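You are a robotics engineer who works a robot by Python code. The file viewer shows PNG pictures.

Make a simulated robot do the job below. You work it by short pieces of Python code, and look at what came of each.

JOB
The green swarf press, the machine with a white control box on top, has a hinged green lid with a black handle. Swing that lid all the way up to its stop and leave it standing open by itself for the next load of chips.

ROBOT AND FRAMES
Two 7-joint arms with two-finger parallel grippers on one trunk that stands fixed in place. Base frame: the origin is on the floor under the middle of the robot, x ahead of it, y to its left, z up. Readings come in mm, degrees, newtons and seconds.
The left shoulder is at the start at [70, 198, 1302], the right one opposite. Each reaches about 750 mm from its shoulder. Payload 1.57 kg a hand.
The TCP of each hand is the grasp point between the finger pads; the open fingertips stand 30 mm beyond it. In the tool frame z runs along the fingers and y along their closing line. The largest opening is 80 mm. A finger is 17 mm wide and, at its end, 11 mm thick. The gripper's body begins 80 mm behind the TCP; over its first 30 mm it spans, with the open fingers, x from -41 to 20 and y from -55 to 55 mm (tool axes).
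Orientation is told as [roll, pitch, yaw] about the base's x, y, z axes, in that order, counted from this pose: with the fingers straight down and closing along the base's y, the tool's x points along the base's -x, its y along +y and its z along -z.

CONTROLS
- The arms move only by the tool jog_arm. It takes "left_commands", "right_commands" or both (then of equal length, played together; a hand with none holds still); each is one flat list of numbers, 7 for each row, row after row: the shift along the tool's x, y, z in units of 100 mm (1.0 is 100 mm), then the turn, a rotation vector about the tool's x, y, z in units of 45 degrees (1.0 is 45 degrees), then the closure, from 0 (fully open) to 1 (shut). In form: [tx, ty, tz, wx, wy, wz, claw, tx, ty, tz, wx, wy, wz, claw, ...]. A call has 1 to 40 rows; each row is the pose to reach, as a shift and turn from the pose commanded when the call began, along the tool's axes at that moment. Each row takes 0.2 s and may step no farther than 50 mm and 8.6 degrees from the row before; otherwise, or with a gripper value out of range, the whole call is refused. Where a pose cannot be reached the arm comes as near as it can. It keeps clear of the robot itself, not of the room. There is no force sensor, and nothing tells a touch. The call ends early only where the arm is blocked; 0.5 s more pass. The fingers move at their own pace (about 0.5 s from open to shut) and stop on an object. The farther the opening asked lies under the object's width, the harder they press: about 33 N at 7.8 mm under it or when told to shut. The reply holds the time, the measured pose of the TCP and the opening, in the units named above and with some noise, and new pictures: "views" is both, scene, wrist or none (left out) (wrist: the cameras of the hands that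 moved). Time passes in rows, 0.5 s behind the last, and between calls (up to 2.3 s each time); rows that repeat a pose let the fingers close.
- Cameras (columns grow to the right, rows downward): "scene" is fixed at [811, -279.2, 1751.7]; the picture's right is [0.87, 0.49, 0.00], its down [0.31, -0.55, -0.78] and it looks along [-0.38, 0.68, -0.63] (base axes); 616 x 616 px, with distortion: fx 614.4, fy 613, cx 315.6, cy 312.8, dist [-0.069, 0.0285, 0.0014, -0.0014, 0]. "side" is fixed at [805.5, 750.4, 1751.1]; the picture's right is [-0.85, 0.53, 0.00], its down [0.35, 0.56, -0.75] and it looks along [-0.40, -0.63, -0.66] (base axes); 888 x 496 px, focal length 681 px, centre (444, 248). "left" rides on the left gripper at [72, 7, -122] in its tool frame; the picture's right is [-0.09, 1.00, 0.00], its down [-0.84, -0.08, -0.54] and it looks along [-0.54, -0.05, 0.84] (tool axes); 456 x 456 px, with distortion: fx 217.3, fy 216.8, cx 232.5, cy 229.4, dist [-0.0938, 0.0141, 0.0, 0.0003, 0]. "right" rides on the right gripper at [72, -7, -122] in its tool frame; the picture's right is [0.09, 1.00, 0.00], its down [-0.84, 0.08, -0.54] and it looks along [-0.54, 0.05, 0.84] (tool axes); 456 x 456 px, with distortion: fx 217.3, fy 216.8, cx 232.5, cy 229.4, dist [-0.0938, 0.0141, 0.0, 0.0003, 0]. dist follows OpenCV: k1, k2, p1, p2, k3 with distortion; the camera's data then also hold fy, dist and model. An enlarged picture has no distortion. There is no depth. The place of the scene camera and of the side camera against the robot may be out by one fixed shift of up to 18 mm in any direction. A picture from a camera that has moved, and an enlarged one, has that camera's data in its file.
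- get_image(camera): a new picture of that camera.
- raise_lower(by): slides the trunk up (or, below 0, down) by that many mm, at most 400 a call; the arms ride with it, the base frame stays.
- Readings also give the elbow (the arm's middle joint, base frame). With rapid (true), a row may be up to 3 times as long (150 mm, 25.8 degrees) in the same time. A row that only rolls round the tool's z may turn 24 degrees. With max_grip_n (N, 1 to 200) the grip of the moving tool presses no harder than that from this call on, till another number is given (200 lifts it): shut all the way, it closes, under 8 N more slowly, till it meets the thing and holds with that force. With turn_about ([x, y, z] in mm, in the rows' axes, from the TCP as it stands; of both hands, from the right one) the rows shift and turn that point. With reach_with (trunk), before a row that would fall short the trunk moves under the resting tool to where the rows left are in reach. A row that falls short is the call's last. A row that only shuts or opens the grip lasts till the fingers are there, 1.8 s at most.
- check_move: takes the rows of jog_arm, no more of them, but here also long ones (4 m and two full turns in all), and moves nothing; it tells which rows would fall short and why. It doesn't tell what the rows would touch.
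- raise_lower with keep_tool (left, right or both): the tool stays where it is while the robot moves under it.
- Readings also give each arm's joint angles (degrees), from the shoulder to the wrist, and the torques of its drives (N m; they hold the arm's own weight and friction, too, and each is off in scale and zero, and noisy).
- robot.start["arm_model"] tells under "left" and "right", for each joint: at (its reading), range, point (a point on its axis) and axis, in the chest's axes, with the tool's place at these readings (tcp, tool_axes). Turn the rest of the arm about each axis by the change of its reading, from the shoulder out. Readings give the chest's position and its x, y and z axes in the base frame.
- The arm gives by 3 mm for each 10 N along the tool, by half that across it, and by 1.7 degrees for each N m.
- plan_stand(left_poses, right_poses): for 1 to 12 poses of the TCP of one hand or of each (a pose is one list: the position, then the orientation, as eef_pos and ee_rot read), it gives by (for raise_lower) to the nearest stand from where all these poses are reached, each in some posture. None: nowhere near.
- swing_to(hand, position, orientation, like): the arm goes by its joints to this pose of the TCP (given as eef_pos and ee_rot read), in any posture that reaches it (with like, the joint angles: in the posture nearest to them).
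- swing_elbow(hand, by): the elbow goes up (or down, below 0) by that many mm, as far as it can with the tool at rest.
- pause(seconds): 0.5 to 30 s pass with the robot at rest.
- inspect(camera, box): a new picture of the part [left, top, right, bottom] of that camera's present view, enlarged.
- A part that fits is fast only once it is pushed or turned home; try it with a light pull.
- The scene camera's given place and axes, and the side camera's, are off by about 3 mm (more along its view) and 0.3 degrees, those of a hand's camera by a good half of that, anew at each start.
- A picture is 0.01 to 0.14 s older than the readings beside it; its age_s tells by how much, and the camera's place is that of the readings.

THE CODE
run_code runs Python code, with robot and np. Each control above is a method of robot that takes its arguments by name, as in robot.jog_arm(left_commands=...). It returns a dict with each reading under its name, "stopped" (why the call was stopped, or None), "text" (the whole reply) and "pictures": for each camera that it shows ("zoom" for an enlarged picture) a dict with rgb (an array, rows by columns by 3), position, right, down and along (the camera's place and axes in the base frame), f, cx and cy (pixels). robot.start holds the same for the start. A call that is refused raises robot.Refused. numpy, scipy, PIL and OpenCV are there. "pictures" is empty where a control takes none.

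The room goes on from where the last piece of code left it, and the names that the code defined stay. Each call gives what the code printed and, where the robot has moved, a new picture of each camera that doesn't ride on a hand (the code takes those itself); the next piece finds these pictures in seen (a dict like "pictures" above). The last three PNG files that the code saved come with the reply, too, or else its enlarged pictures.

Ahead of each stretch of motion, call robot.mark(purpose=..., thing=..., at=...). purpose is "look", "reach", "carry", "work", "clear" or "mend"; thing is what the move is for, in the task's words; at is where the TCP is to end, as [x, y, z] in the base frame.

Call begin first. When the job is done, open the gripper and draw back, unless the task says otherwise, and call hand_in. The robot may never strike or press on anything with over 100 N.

Request:
begin()

```text
The code runs in /workdir/runs/start0.
time_s: 0.0
left_eef_pos: [282.9, 401.8, 1333.8]
left_ee_rot: [0.1, 0.1, 0.0]
left_width: 79.8
left_joint angles: [38.3, 120.3, -2.2, 113.0, 130.4, -113.1, 20.4]
left_joint torques: [2.76, 5.77, 5.19, -2.81, -0.75, -0.04, -0.03]
left_elbow: [13.0, 414.4, 1417.1]
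right_eef_pos: [324.7, 64.8, 1354.5]
right_ee_rot: [0.0, 0.0, 0.1]
right_width: 80.1
right_joint angles: [133.8, 9.0, -79.7, 89.7, 134.6, -103.7, 90.5]
right_joint torques: [8.1, 3.86, 6.08, -3.04, -0.5, 0.18, 0.02]
right_elbow: [247.7, -210.7, 1479.2]
trunk travel left (down, up): [-875.0, 65.0]
chest position: [1.5, 0.4, 1300.3]
chest axes: [[1.0, 0.0004, -0.0015], [-0.0004, 1.0, -0.0015], [0.0015, 0.0015, 1.0]]
at 0 s; pictures: scene, side
```

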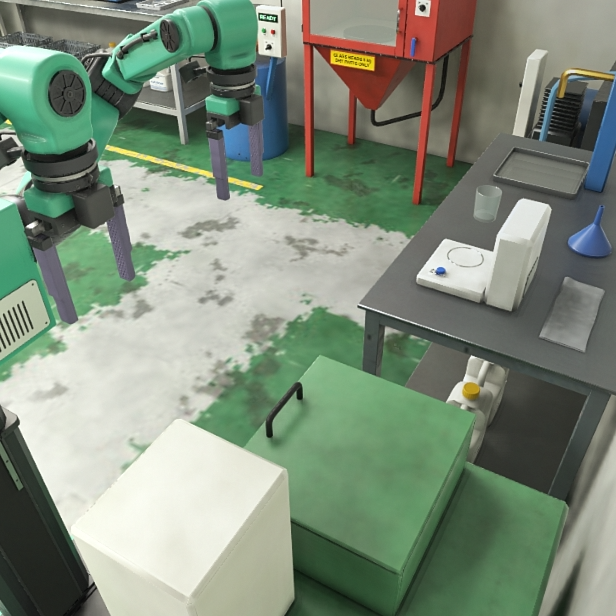

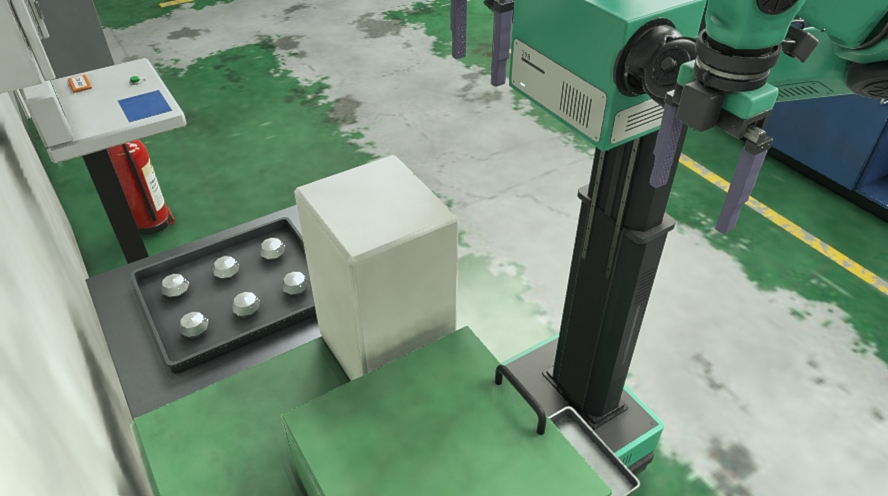

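```python
import numpy as np, cv2, json
from PIL import Image
print(robot.start.keys())
print(json.dumps(robot.start['arm_model'],default=lambda o:np.array(o).tolist()))
for k,v in robot.start['pictures'].items():
    print(k,{a:(b if a!='rgb' else b.shape) for a,b in v.items()})
z1=robot.inspect(camera='scene',box=[230,340,490,600])
z2=robot.inspect(camera='side',box=[400,300,660,496])
Image.fromarray(z1['pictures']['zoom']['rgb']).save('z1.png')
Image.fromarray(z2['pictures']['zoom']['rgb']).save('z2.png')
for z in (z1,z2):
    print({a:(b if a!='rgb' else b.shape) for a,b in z['pictures']['zoom'].items()})
L=robot.get_image(camera='left'); R=robot.get_image(camera='right')
Image.fromarray(np.hstack([L['pictures']['left']['rgb'],R['pictures']['right']['rgb']])).save('hands.png')
```

```text
dict_keys(['stopped', 'text', 'time_s', 'left_eef_pos', 'left_ee_rot', 'left_width', 'left_joint angles', 'left_joint torques', 'left_elbow', 'right_eef_pos', 'right_ee_rot', 'right_width', 'right_joint angles', 'right_joint torques', 'right_elbow', 'trunk travel left (down, up)', 'chest position', 'chest axes', 'pictures', 'arm_model'])
{"left": {"at": [38.35, 120.26, -2.15, 113.05, 130.35, -113.07, 20.4], "range": [[-66.0, 170.0], [-23.0, 147.0], [-147.0, 147.0], [2.0, 144.0], [-164.0, 164.0], [-115.0, 115.0], [-172.0, 172.0]], "point": [[68.0, 131.6, 0.6], [68.0, 196.5, 0.7], [44.5, 261.2, 30.4], [12.0, 412.6, 116.2], [91.4, 405.6, 168.7], [278.4, 397.1, 245.1], [278.6, 397.2, 190.1]], "axis": [[0.0, -1.0, -0.0015], [0.7833, -0.0009, 0.6216], [0.3132, -0.8632, -0.396], [0.5071, 0.5046, -0.6987], [-0.8615, 0.3213, -0.3932], [-0.3482, -0.9374, -0.003], [-0.0024, -0.0023, 1.0]], "slides": [false, false, false, false, false, false, false], "tcp": [278.9, 397.6, 35.1], "tool_axes": [[-1.0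, -0.0003, -0.0024], [-0.0003, 1.0, 0.0023], [0.0024, 0.0023, -1.0]]}, "right": {"at": [133.81, 8.95, -79.67, 89.71, 134.59, -103.69, 90.54], "range": [[-66.0, 170.0], [-23.0, 147.0], [-147.0, 147.0], [2.0, 144.0], [-164.0, 164.0], [-115.0, 115.0], [-172.0, 172.0]], "point": [[68.0, -135.4, 0.2], [68.0, -200.3, 0.1], [121.3, -212.0, 51.4], [245.4, -212.4, 177.8], [264.3, -128.3, 218.7], [319.7, 60.5, 265.5], [319.8, 60.7, 210.5]], "axis": [[0.0, -1.0, -0.0015], [0.6934, 0.001, -0.7205], [0.7118, -0.1566, 0.6847], [-0.7023, -0.1782, 0.6892], [-0.0104, 0.9706, 0.2403], [0.9999, 0.01, 0.0029], [0.0028, 0.0038, -1.0]], "slides": [false, false, false, false, false, false, false], "tcp": [320.2, 61.3, 55.5], "tool_axes": [[-1.0, -0.0006, -0.0029], [-0.0006, 1.0, 0.0038], [0.0028, 0.0038, -1.0]]}}
scene {'position': array([ 811. , -279.2, 1751.7]), 'right': array([0.8709, 0.4915, 0.    ]), 'down': array([ 0.3091, -0.5478, -0.7774]), 'along': array([-0.3821,  0.677 , -0.629 ]), 'f': 614.4, 'cx': 315.6, 'cy': 312.8, 'fy': 613.0, 'dist': array([-0.069 ,  0.0285,  0.0014, -0.0014,  0.    ]), 'model': 'radial', 'age_s': 0.07, 'rgb': (616, 616, 3)}
right {'position': array([ 252.6,   57.4, 1478.1]), 'right': array([-9.360e-02,  9.957e-01, -5.000e-04]), 'down': array([0.8364, 0.079 , 0.5426]), 'along': array([ 0.5401,  0.0503, -0.8401]), 'f': 217.3, 'cx': 232.5, 'cy': 229.4, 'fy': 216.8, 'dist': array([-0.0938,  0.0141,  0.    ,  0.0003,  0.    ]), 'model': 'radial', 'age_s': 0.085, 'rgb': (456, 456, 3)}
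left {'position': array([ 211.9,  408.1, 1456.1]), 'right': array([ 0.0906,  0.9959, -0.001 ]), 'down': array([ 0.8372, -0.0756,  0.5417]), 'along': array([ 0.5394, -0.0499, -0.8406]), 'f': 217.3, 'cx': 232.5, 'cy': 229.4, 'fy': 216.8, 'dist': array([-0.0938,  0.0141,  0.    ,  0.0003,  0.    ]), 'model': 'radial', 'age_s': 0.098, 'rgb': (456, 456, 3)}
side {'position': array([ 805.5,  750.4, 1751.1]), 'right': array([-0.8462,  0.5329,  0.    ]), 'down': array([ 0.3542,  0.5624, -0.7472]), 'along': array([-0.3982, -0.6322, -0.6646]), 'f': 681.4, 'cx': 444.0, 'cy': 248.0, 'age_s': 0.104, 'rgb': (496, 888, 3)}
{'position': array([ 811. , -279.2, 1751.7]), 'right': array([0.8709, 0.4915, 0.    ]), 'down': array([ 0.3091, -0.5478, -0.7774]), 'along': array([-0.3821,  0.677 , -0.629 ]), 'f': 1424.8, 'cx': 202.0, 'cy': -63.4, 'age_s': 0.07, 'rgb': (616, 616, 3)}
{'position': array([ 805.5,  750.4, 1751.1]), 'right': array([-0.8462,  0.5329,  0.    ]), 'down': array([ 0.3542,  0.5624, -0.7472]), 'along': array([-0.3982, -0.6322, -0.6646]), 'f': 1724.3, 'cx': 226.4, 'cy': -131.6, 'age_s': 0.104, 'rgb': (496, 888, 3)}
at 0 s; pictures: z1.png, z2.png, hands.png
```

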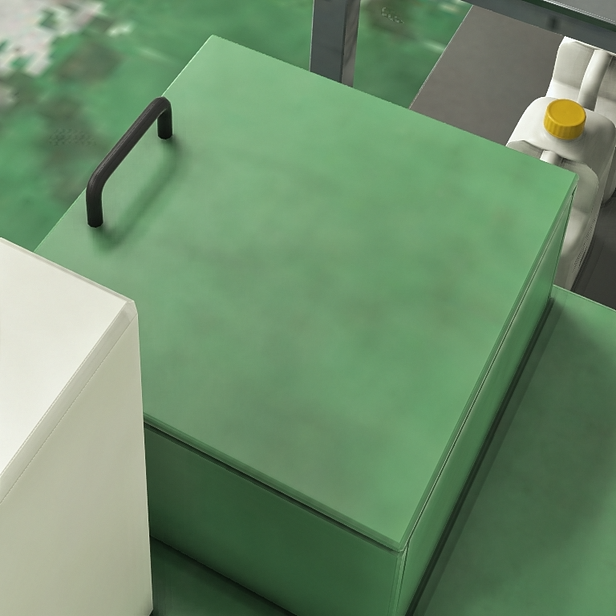

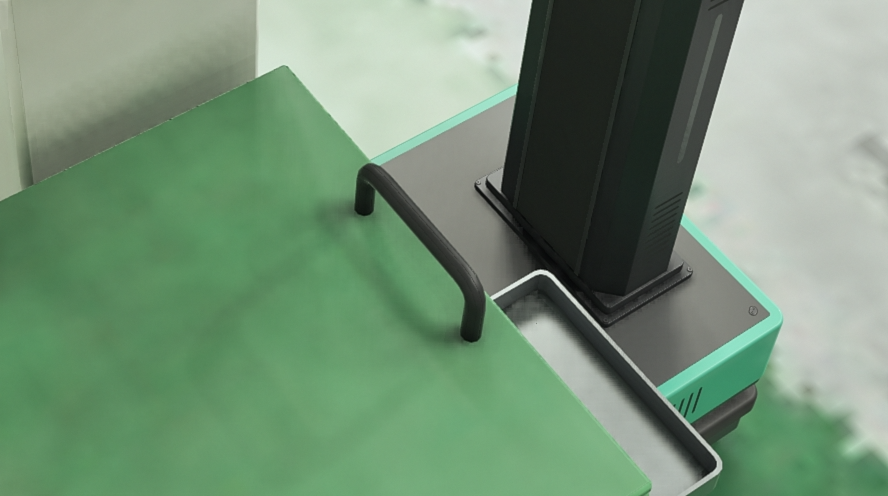

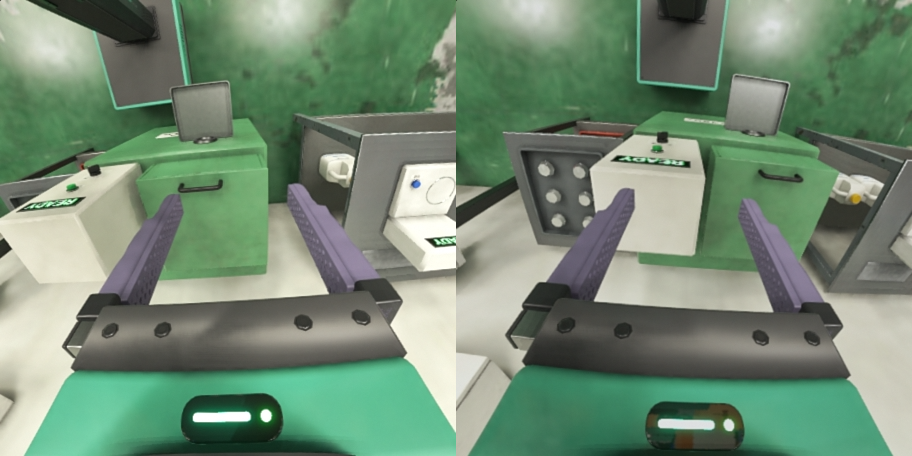

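```python
def ray(p,u,v):
    if 'dist' in p:
        K=np.array([[p['f'],0,p['cx']],[0,p.get('fy',p['f']),p['cy']],[0,0,1]])
        x,y=cv2.undistortPoints(np.array([[[u,v]]],float),K,np.array(p['dist']))[0,0]
    else:
        x=(u-p['cx'])/p['f']; y=(v-p['cy'])/p.get('fy',p['f'])
    d=np.array(p['along'])+x*np.array(p['right'])+y*np.array(p['down'])
    return np.array(p['position'],float),d/np.linalg.norm(d)
def tri(*rs):
    A=np.zeros((3,3));b=np.zeros(3)
    for o,d in rs:
        M=np.eye(3)-np.outer(d,d);A+=M;b+=M@o
    X=np.linalg.solve(A,b)
    return X.round(1),[round(float(np.linalg.norm(np.cross(X-o,d))),1) for o,d in rs]
def onz(r,z):
    o,d=r; return (o+d*(z-o[2])/d[2]).round(1)
def proj(p,X):
    d=np.array(X,float)-p['position']
    x=d@p['right']/(d@p['along']); y=d@p['down']/(d@p['along'])
    if 'dist' in p:
        k1,k2,p1,p2,k3=p['dist'];r2=x*x+y*y;s=1+k1*r2+k2*r2*r2+k3*r2**3
        x,y=x*s+2*p1*x*y+p2*(r2+2*x*x),y*s+p1*(r2+2*y*y)+2*p2*x*y
    return np.array([p['cx']+p['f']*x,p['cy']+p.get('fy',p['f'])*y])
Z1=z1['pictures']['zoom'];Z2=z2['pictures']['zoom']
print('foot -y',tri(ray(Z1,95,223),ray(Z2,364,210)))
print('foot +y',tri(ray(Z1,165,134),ray(Z2,471,337)))
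print('corner front +y',tri(ray(Z1,212,35),ray(Z2,652,488)))
S=robot.start['pictures']['side']; C=robot.start['pictures']['scene']
print('corner back -y',tri(ray(Z1,402,546),ray(S,283,415)))
z3=robot.inspect(camera='left',box=[130,140,280,290])
z4=robot.inspect(camera='right',box=[240,130,390,280])
z5=robot.inspect(camera='scene',box=[360,400,576,616])
z6=robot.inspect(camera='side',box=[220,340,500,496])
Image.fromarray(np.hstack([z3['pictures']['zoom']['rgb'],z4['pictures']['zoom']['rgb']])).save('z34.png')
Image.fromarray(z5['pictures']['zoom']['rgb']).save('z5.png')
Image.fromarray(z6['pictures']['zoom']['rgb']).save('z6.png')
print(z3['pictures']['zoom']['rgb'].shape)
```

```text
foot -y (array([410. , 271.2, 936.5]), [0.9, 0.9])
foot +y (array([410.2, 371.7, 937. ]), [0.6, 0.6])
corner front +y (array([386.5, 489.4, 935.3]), [0.4, 0.4])
corner back -y (array([700.6, 154.7, 936.7]), [2.2, 2.2])
(456, 456, 3)
at 0 s; pictures: z34.png, z5.png, z6.png
```

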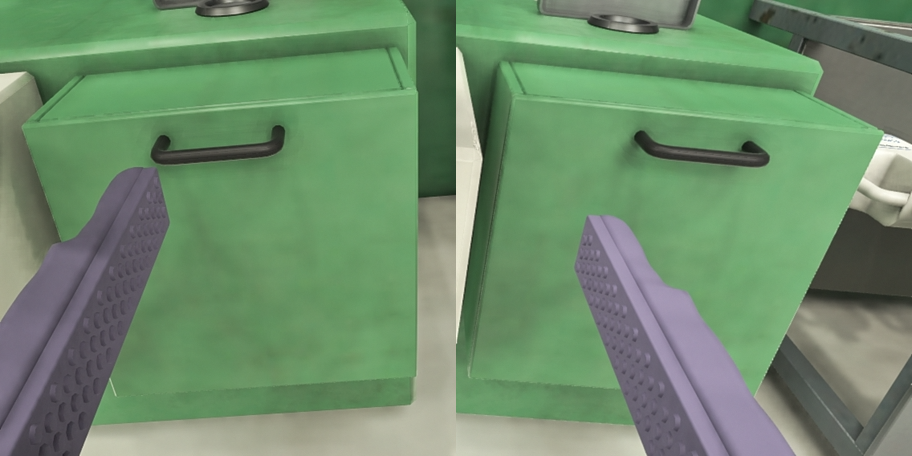

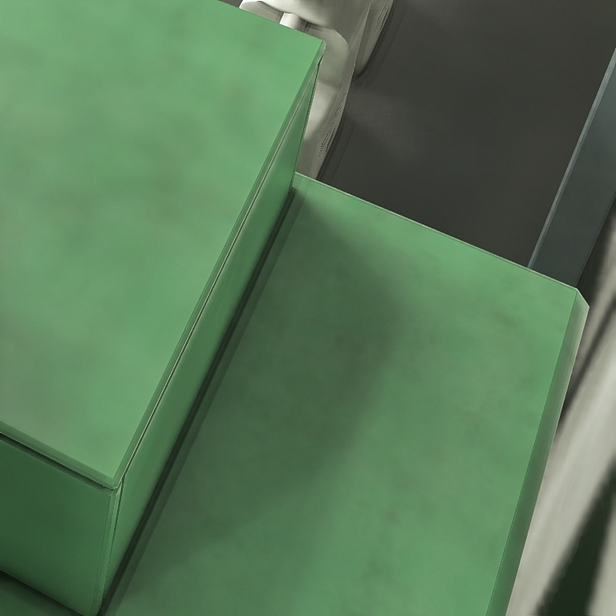

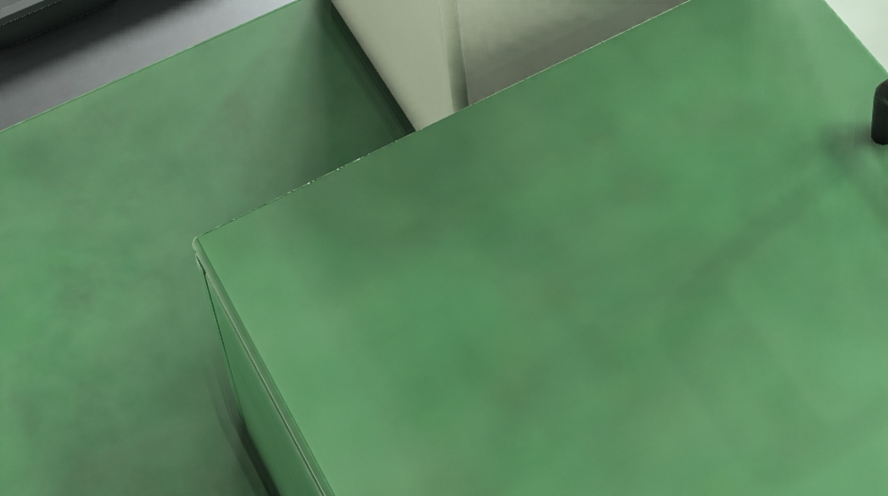

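```python
Z3=z3['pictures']['zoom'];Z4=z4['pictures']['zoom'];Z5=z5['pictures']['zoom'];Z6=z6['pictures']['zoom']
a=robot.inspect(camera='left',box=[165,165,241,241])['pictures']['zoom']
b=robot.inspect(camera='right',box=[285,150,361,226])['pictures']['zoom']
c=robot.inspect(camera='scene',box=[235,360,338,463])['pictures']['zoom']
d=robot.inspect(camera='side',box=[450,355,598,438])['pictures']['zoom']
Image.fromarray(np.hstack([a['rgb'],b['rgb']])).resize((1824,912),Image.LANCZOS).save('ab.png')
Image.fromarray(c['rgb']).save('c.png');Image.fromarray(d['rgb']).save('d.png')
print('foot -y',tri(ray(Z3,163,140),ray(Z4,642-456,135)))
print('foot +y',tri(ray(Z3,278,130),ray(Z4,748-456,147)))
print('corner front +y',tri(ray(Z3,417,91),ray(Z4,883-456,132)))
print('corner front -y',tri(ray(Z3,24,128),ray(Z4,513-456,97)))
print('back -y', tri(ray(Z5,113,484),ray(Z6,197,238)))
print('back +y', onz(ray(Z5,323,41),936), onz(ray(Z1,576,176),936))
print('front -y', onz(ray(Z2,286,66),936))
print('left cam back +y',onz(ray(Z3,415,376),936),' right cam back -y',onz(ray(Z4,470-456,376),936))
```

```text
foot -y (array([404.7, 259.5, 928.9]), [2.6, 2.6])
foot +y (array([406.4, 360.1, 926.6]), [3.3, 3.3])
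corner front +y (array([383.6, 480.6, 921.9]), [2.3, 2.3])
corner front -y (array([384.9, 139.1, 921.7]), [1.9, 1.9])
back -y (array([700.5, 153.3, 936.5]), [1.3, 1.3])
back +y [701.7 489.4 936. ] [701.9 487.5 936. ]
front -y [385.2 153.6 936. ]
left cam back +y [688.5 475.4 936. ]  right cam back -y [695.6 139.  936. ]
at 0 s; pictures: ab.png, c.png, d.png
```

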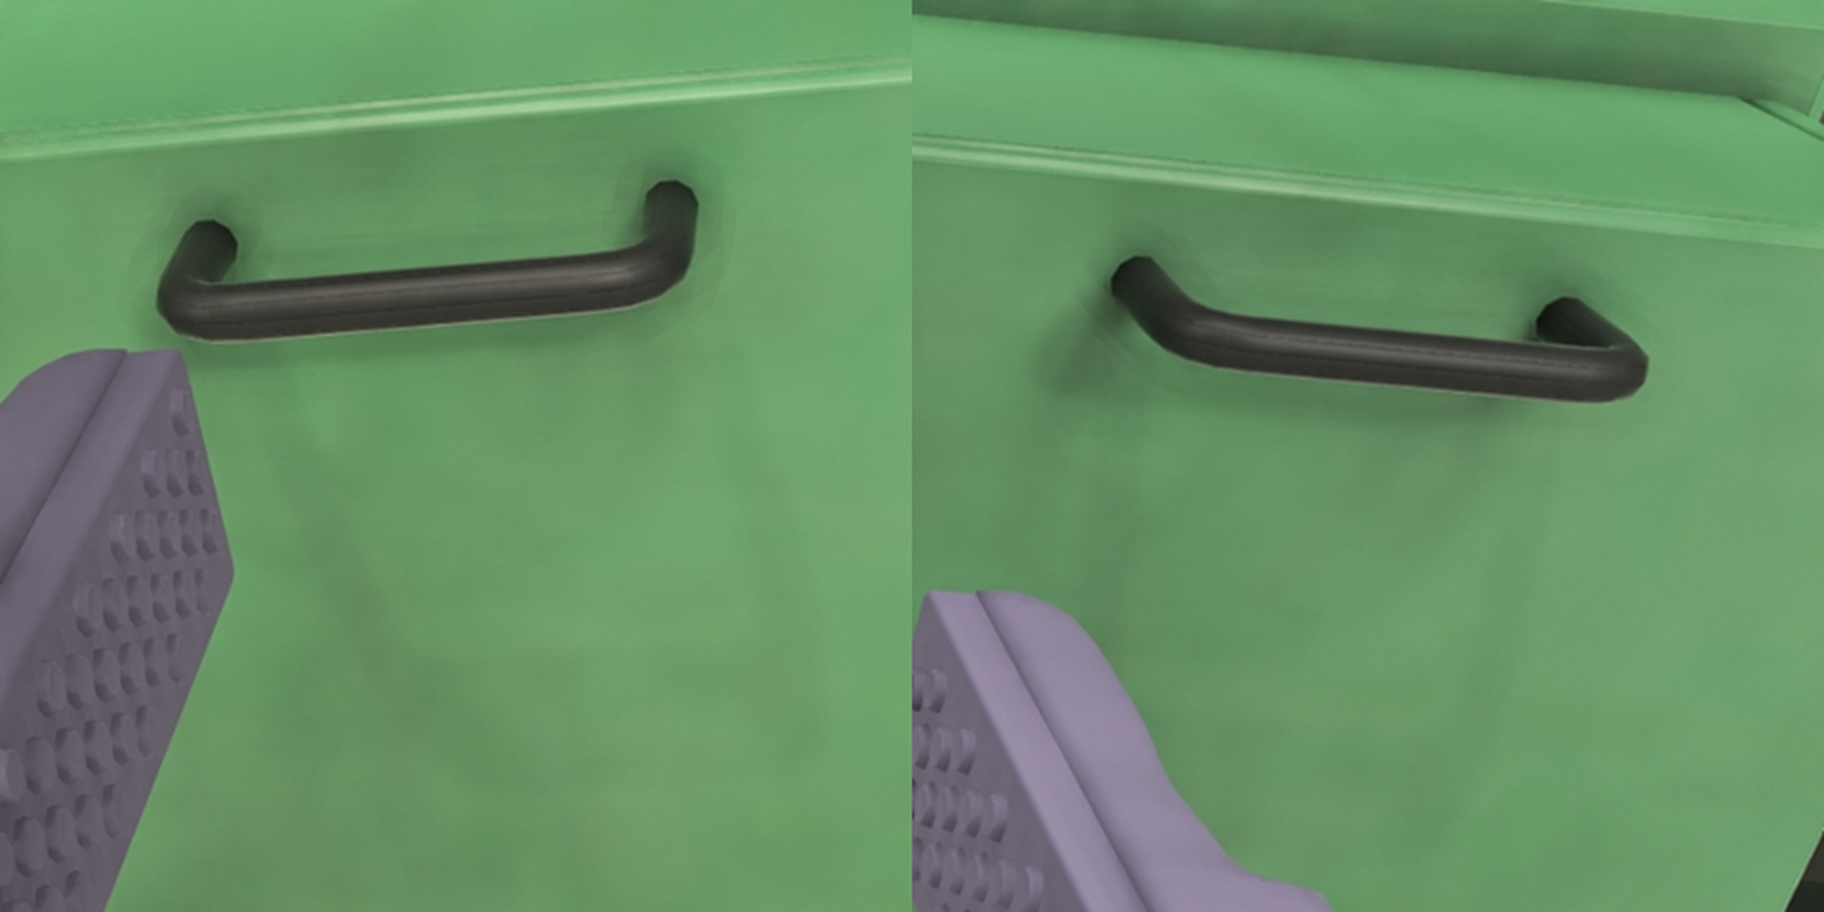

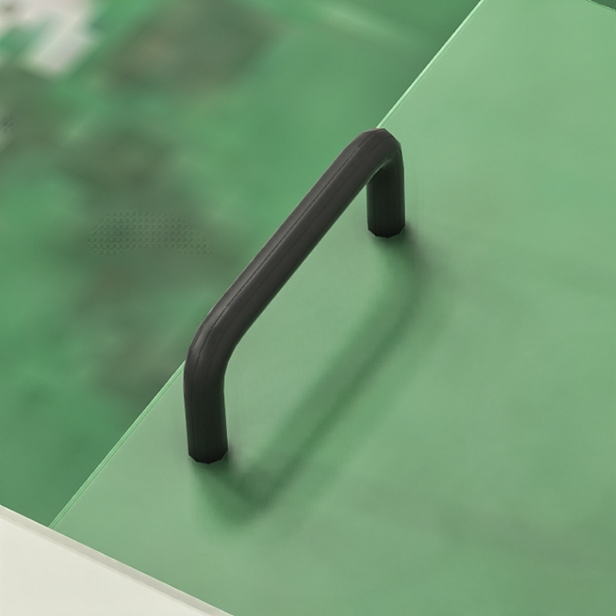

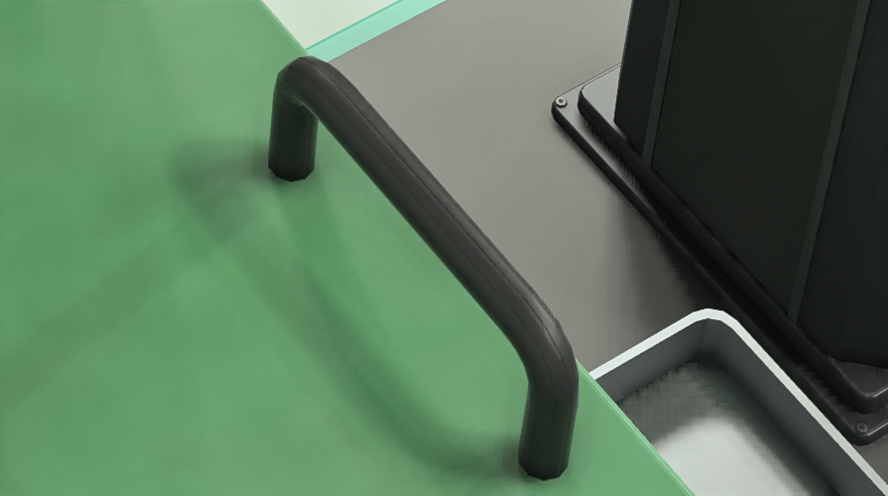

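```python
print('feet hands',tri(ray(a,210/2,247/2),ray(b,(1138-912)/2,283/2)),tri(ray(a,671/2,207/2),ray(b,(1564-912)/2,323/2)))
print('feet fixed',tri(ray(c,207,450),ray(d,291,166)),tri(ray(c,386,225),ray(d,543,462)))
def line_from(p1,pts1,p2,pts2):
    pl=[]
    for p,pts in ((p1,pts1),(p2,pts2)):
        o,d1=ray(p,*pts[0]);_,d2=ray(p,*pts[1]);n=np.cross(d1,d2);pl.append((n/np.linalg.norm(n),o))
    return pl
def onx(r,x):
    o,d=r; return (o+d*(x-o[0])/d[0]).round(1)
print('bar on x=410', onx(ray(c,290,241),410),onx(ray(d,430,214),410))
print('bar hands x=405', onx(ray(a,440/2,297/2),405.5),onx(ray(b,(1400-912)/2,358/2),405.5))
e=robot.inspect(camera='scene',box=[190,110,293,213])['pictures']['zoom']
f=robot.inspect(camera='side',box=[610,130,810,242])['pictures']['zoom']
g=robot.inspect(camera='scene',box=[40,225,150,335])['pictures']['zoom']
h=robot.inspect(camera='side',box=[400,10,560,99])['pictures']['zoom']
def draw(p,pts,name):
    im=p['rgb'].copy()
    for X in pts:
        u,v=proj(p,X); cv2.circle(im,(int(round(u)),int(round(v))),2,(255,0,0),-1)
    return im
def tips(c0):
    c0=np.array(c0)
    return [c0+np.array([sx*8.5,sy*yy,-30]) for sx in(-1,1) for sy in (-1,1) for yy in (40,51)]
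tl=tips(robot.start['left_eef_pos']);tr=tips(robot.start['right_eef_pos'])
Image.fromarray(np.hstack([draw(e,tl,''),draw(g,tr,'')])).save('e.png')
Image.fromarray(np.vstack([draw(f,tl,''),draw(h,tr,'')])).save('f.png')
```

```text
feet hands (array([407. , 259.5, 927.6]), [2.8, 2.8]) (array([406.9, 360.3, 927.7]), [2.7, 2.7])
feet fixed (array([410. , 271.3, 937.2]), [0.8, 0.8]) (array([410.2, 370.9, 937.7]), [0.9, 0.9])
bar on x=410 [410.  319.8 977.6] [410.  323.7 978.6]
bar hands x=405 [405.5 314.2 964.2] [405.5 300.6 979.8]
at 0 s; pictures: e.png, f.png
```

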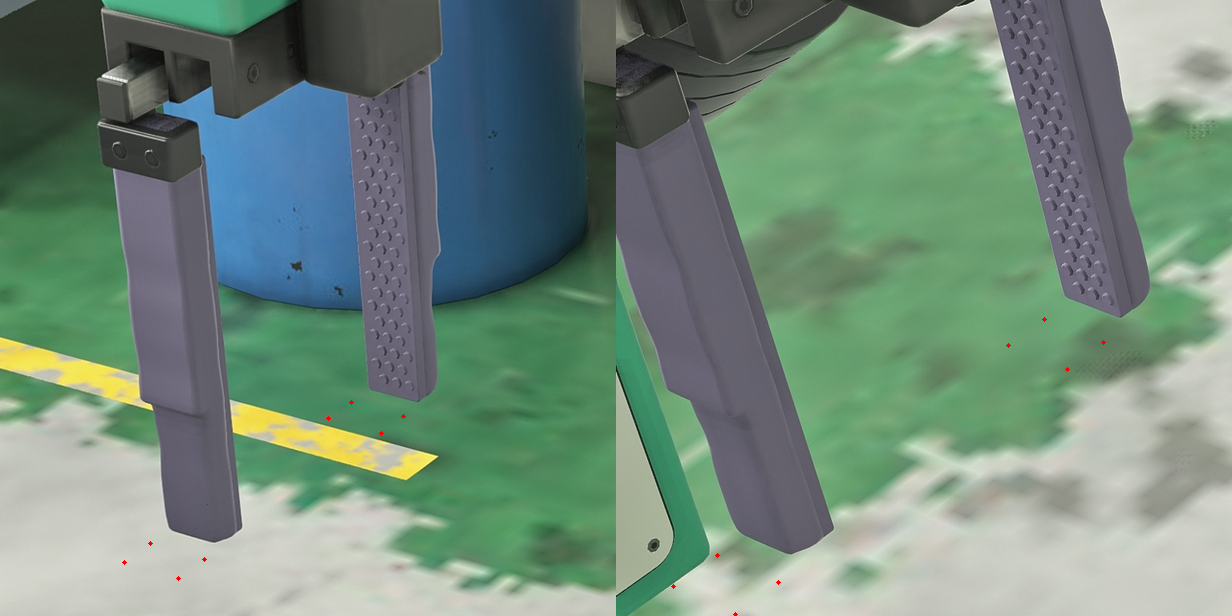

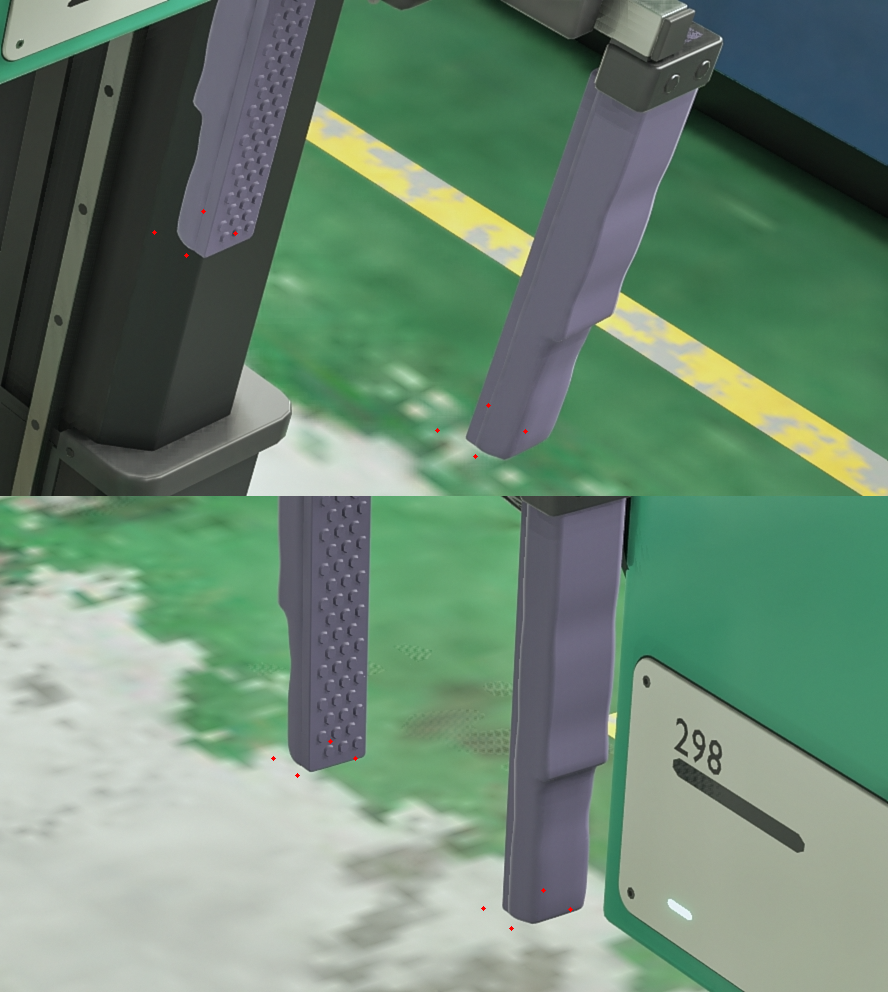

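```python
lp=np.array(robot.start['left_eef_pos']);rp=np.array(robot.start['right_eef_pos'])
for (r1,r2,X) in [(ray(e,418,402),ray(f,467,440),lp+[8.5,40,-30]),(ray(e,241,529),ray(f,205,257),lp+[8.5,-40,-30]),
                  (ray(g,504,317),ray(h,503,413),rp+[8.5,40,-30]),(ray(g,217,530),ray(h,311,275),rp+[8.5,-40,-30])]:
    t=tri(r1,r2);print(t,(X-t[0]).round(1))
print('box top corners')
print(tri(ray(C,179,419),ray(S,457,219)))
print(tri(ray(C,287,470),ray(S,353,260)))
print(tri(ray(C,72,529),ray(S,392,155)))
print(tri(ray(C,190,601),ray(S,296,189)))
print('body back', [onz(ray(C,567,503),z) for z in (780,800,820)], [onz(ray(S,134,420),z) for z in (780,800,820)])
print('hopper foot', onx(ray(Z5,100,612),700), onx(ray(Z1,402,552),701))
print(robot.start['text'])
```

```text
(array([ 296.4,  452.4, 1309.9]), [0.6, 0.6]) [ -5.  -10.6  -6.1]
(array([ 296.4,  370.9, 1310.1]), [0.7, 0.7]) [-5.  -9.1 -6.3]
(array([ 337.4,  118. , 1331.3]), [0.2, 0.2]) [ -4.2 -13.2  -6.8]
(array([ 337.3,   36.9, 1331.2]), [0.5, 0.5]) [ -4.1 -12.1  -6.7]
box top corners
(array([ 380. ,  109.5, 1122.9]), [0.7, 0.7])
(array([ 549.3,  109.6, 1124.2]), [1.7, 1.7])
(array([ 380.9,  -83.5, 1125. ]), [0.4, 0.4])
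(array([ 549.9,  -82. , 1124.1]), [0.5, 0.5])
body back [array([897.9, 509.1, 780. ]), array([896.1, 492.9, 800. ]), array([894.4, 476.6, 820. ])] [array([892.2, -83.5, 780. ]), array([890.4, -66.3, 800. ]), array([888.6, -49.2, 820. ])]
hopper foot [700.  181.1 741.3] [701.  164.3 911.7]
time_s: 0.0
left_eef_pos: [282.9, 401.8, 1333.8]
left_ee_rot: [0.1, 0.1, 0.0]
left_width: 79.8
left_joint angles: [38.3, 120.3, -2.2, 113.0, 130.4, -113.1, 20.4]
left_joint torques: [2.76, 5.77, 5.19, -2.81, -0.75, -0.04, -0.03]
left_elbow: [13.0, 414.4, 1417.1]
right_eef_pos: [324.7, 64.8, 1354.5]
right_ee_rot: [0.0, 0.0, 0.1]
right_width: 80.1
right_joint angles: [133.8, 9.0, -79.7, 89.7, 134.6, -103.7, 90.5]
right_joint torques: [8.1, 3.86, 6.08, -3.04, -0.5, 0.18, 0.02]
right_elbow: [247.7, -210.7, 1479.2]
trunk travel left (down, up): [-875.0, 65.0]
chest position: [1.5, 0.4, 1300.3]
chest axes: [[1.0, 0.0004, -0.0015], [-0.0004, 1.0, -0.0015], [0.0015, 0.0015, 1.0]]
at 0 s; pictures: none, as the robot has not moved
```

```python
SH=np.array([-4.5,-11.3,-6.7])
def fix(p):
    q=dict(p); q['position']=np.array(p['position'])+SH; return q
i1=fix(robot.inspect(camera='scene',box=[350,520,446,616])['pictures']['zoom'])
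i2=robot.inspect(camera='right',box=[232,135,308,211])['pictures']['zoom']
i3=robot.inspect(camera='left',box=[215,140,291,216])['pictures']['zoom']
i4=fix(robot.inspect(camera='side',box=[670,150,818,240])['pictures']['zoom'])
Image.fromarray(i1['rgb']).resize((1232,1232),Image.LANCZOS).save('i1.png')
Image.fromarray(np.hstack([i2['rgb'],i3['rgb']])).resize((1824,912),Image.LANCZOS).save('i2.png')
im=i4['rgb'].copy()
for zz in range(-30,81,10):
    for yy in (40,45,50,55,60):
        u,v=proj(i4,lp+[8.5,yy,zz]); cv2.circle(im,(int(round(u)),int(round(v))),1,(255,0,0),-1)
Image.fromarray(im).resize((1776,992),Image.LANCZOS).save('i4.png')
```

```text
at 0 s; pictures: i1.png, i2.png, i4.png
```

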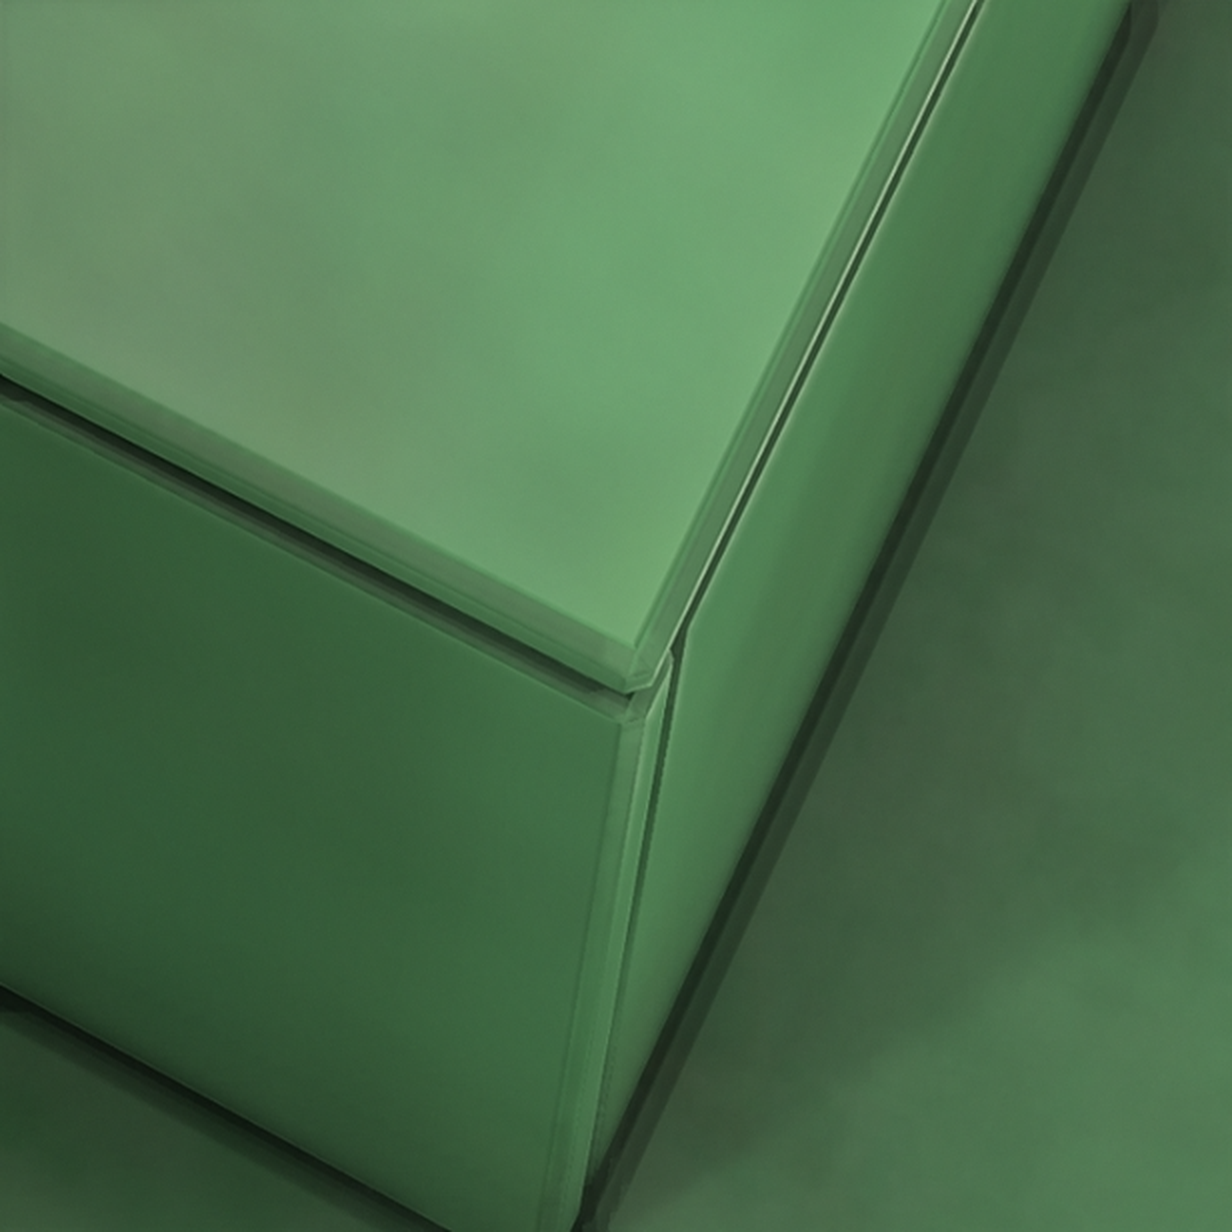

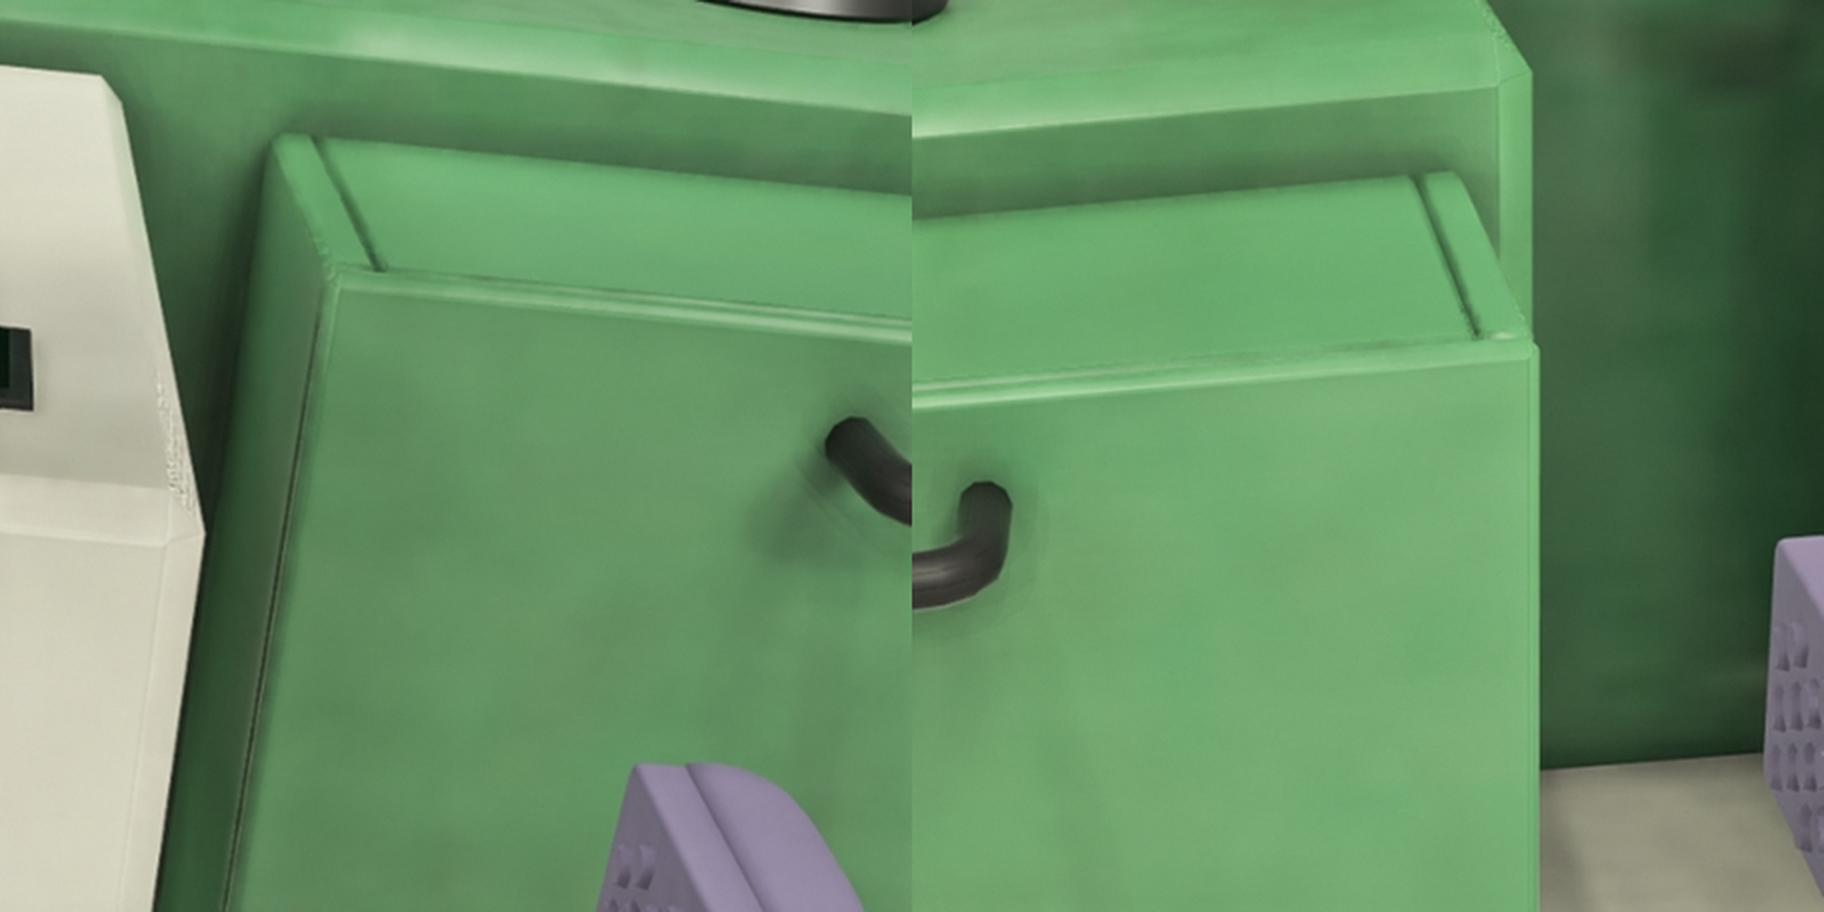

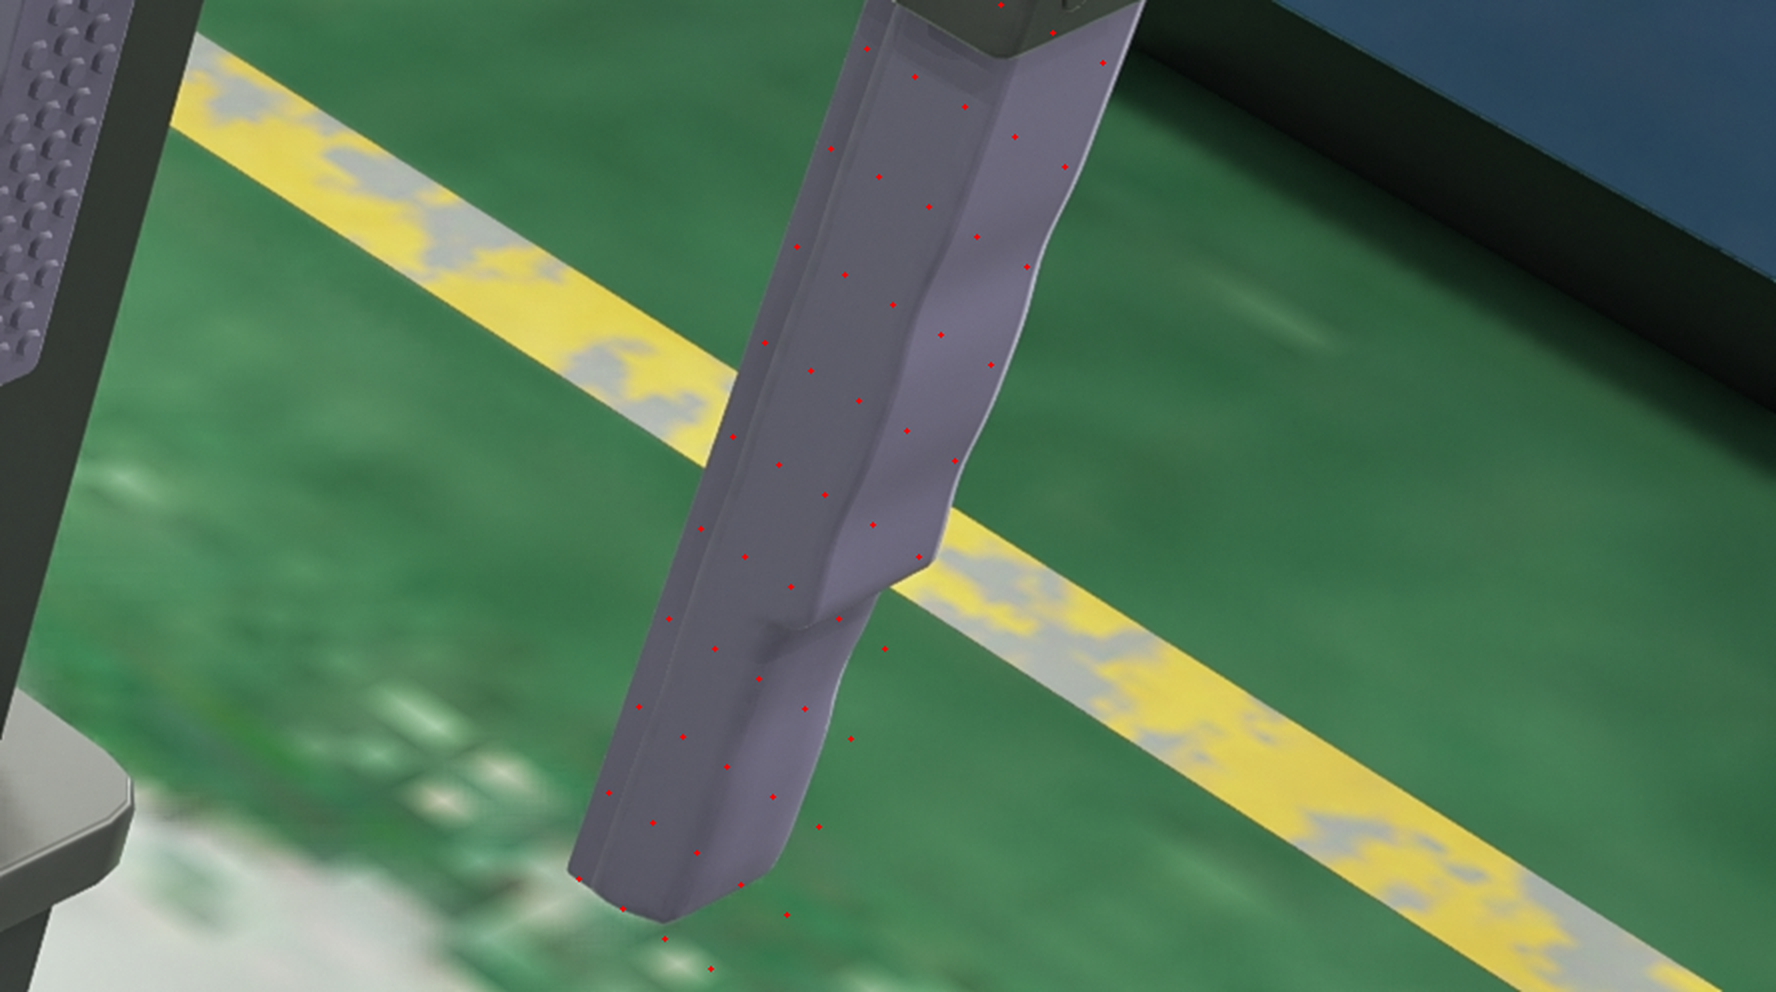

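```python
from scipy.spatial.transform import Rotation as Rot, Slerp
o,dd=ray(i1,635/2,645/2); print('top corner',onz((o,dd),930))
def ony(r,y):
    o,d=r; return (o+d*(y-o[1])/d[1]).round(1)
for uv in [(400,520),(400,545),(400,577),(400,592)]:
    print(uv,ony(ray(i1,uv[0]/2,uv[1]/2),141))
R0=np.diag([-1.,1,-1])
def Rof(rpy): return Rot.from_euler('xyz',rpy,degrees=True).as_matrix()@R0
def rpyof(R): return Rot.from_matrix(R@R0.T).as_euler('xyz',degrees=True)
def Rhand(phi,side,yaw=0):
    p=np.radians(phi); z=np.array([np.cos(p),0,-np.sin(p)]); x=np.array([0,side,0.]); y=np.cross(z,x)
    return Rot.from_euler('z',yaw,degrees=True).as_matrix()@np.column_stack([x,y,z])
def rows_from(P0,Rc,poses):
    out=[]
    for P,R,w in poses:
        t=Rc.T@(np.array(P)-P0)/100; r=Rot.from_matrix(Rc.T@R).as_rotvec(degrees=True)/45
        out+=list(t)+list(r)+[float(np.clip(1-w/80,0,1))]
    return [float(x) for x in out]
Pc=lp.copy();Rc=Rof(robot.start['left_ee_rot'])
for side in (1,-1):
    R=Rhand(40,side); print(side,rpyof(R).round(1))
    poses=[([340,300,970],R,60),([372,300,940],R,60),([400,300,1050],R,60),([500,300,1180],R,50),([620,300,1225],R,60),([700,300,1220],R,80),([745,300,1205],R,80),([765,300,1200],R,80)]
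    print(robot.check_move(left_commands=rows_from(Pc,Rc,poses))['text'])
```

```text
top corner [696.4 144.6 930. ]
(400, 520) [668.6 141.  937.7]
(400, 545) [669.  141.  932.6]
(400, 577) [669.5 141.  926.1]
(400, 592) [669.7 141.  923. ]
1 [ 50.   0. -90.]
left hand would fall short: row 1, 2, 3, 4, 7, 8 (row 1: joint 2, 4 at its end (1 is at the shoulder); short by 273.0 mm and 72.0 degrees; another posture of the arm reaches the last pose; with reach_with the robot looks for a place from which the rows are in reach)
-1 [-50.   0.  90.]
left hand would fall short: row 1, 2, 3, 4, 5, 7, 8 (row 1: joint 2, 4 at its end (1 is at the shoulder); short by 213.0 mm and 56.0 degrees; another posture of the arm reaches the last pose; with reach_with the robot looks for a place from which the rows are in reach)
at 0 s; pictures: scene, side
```

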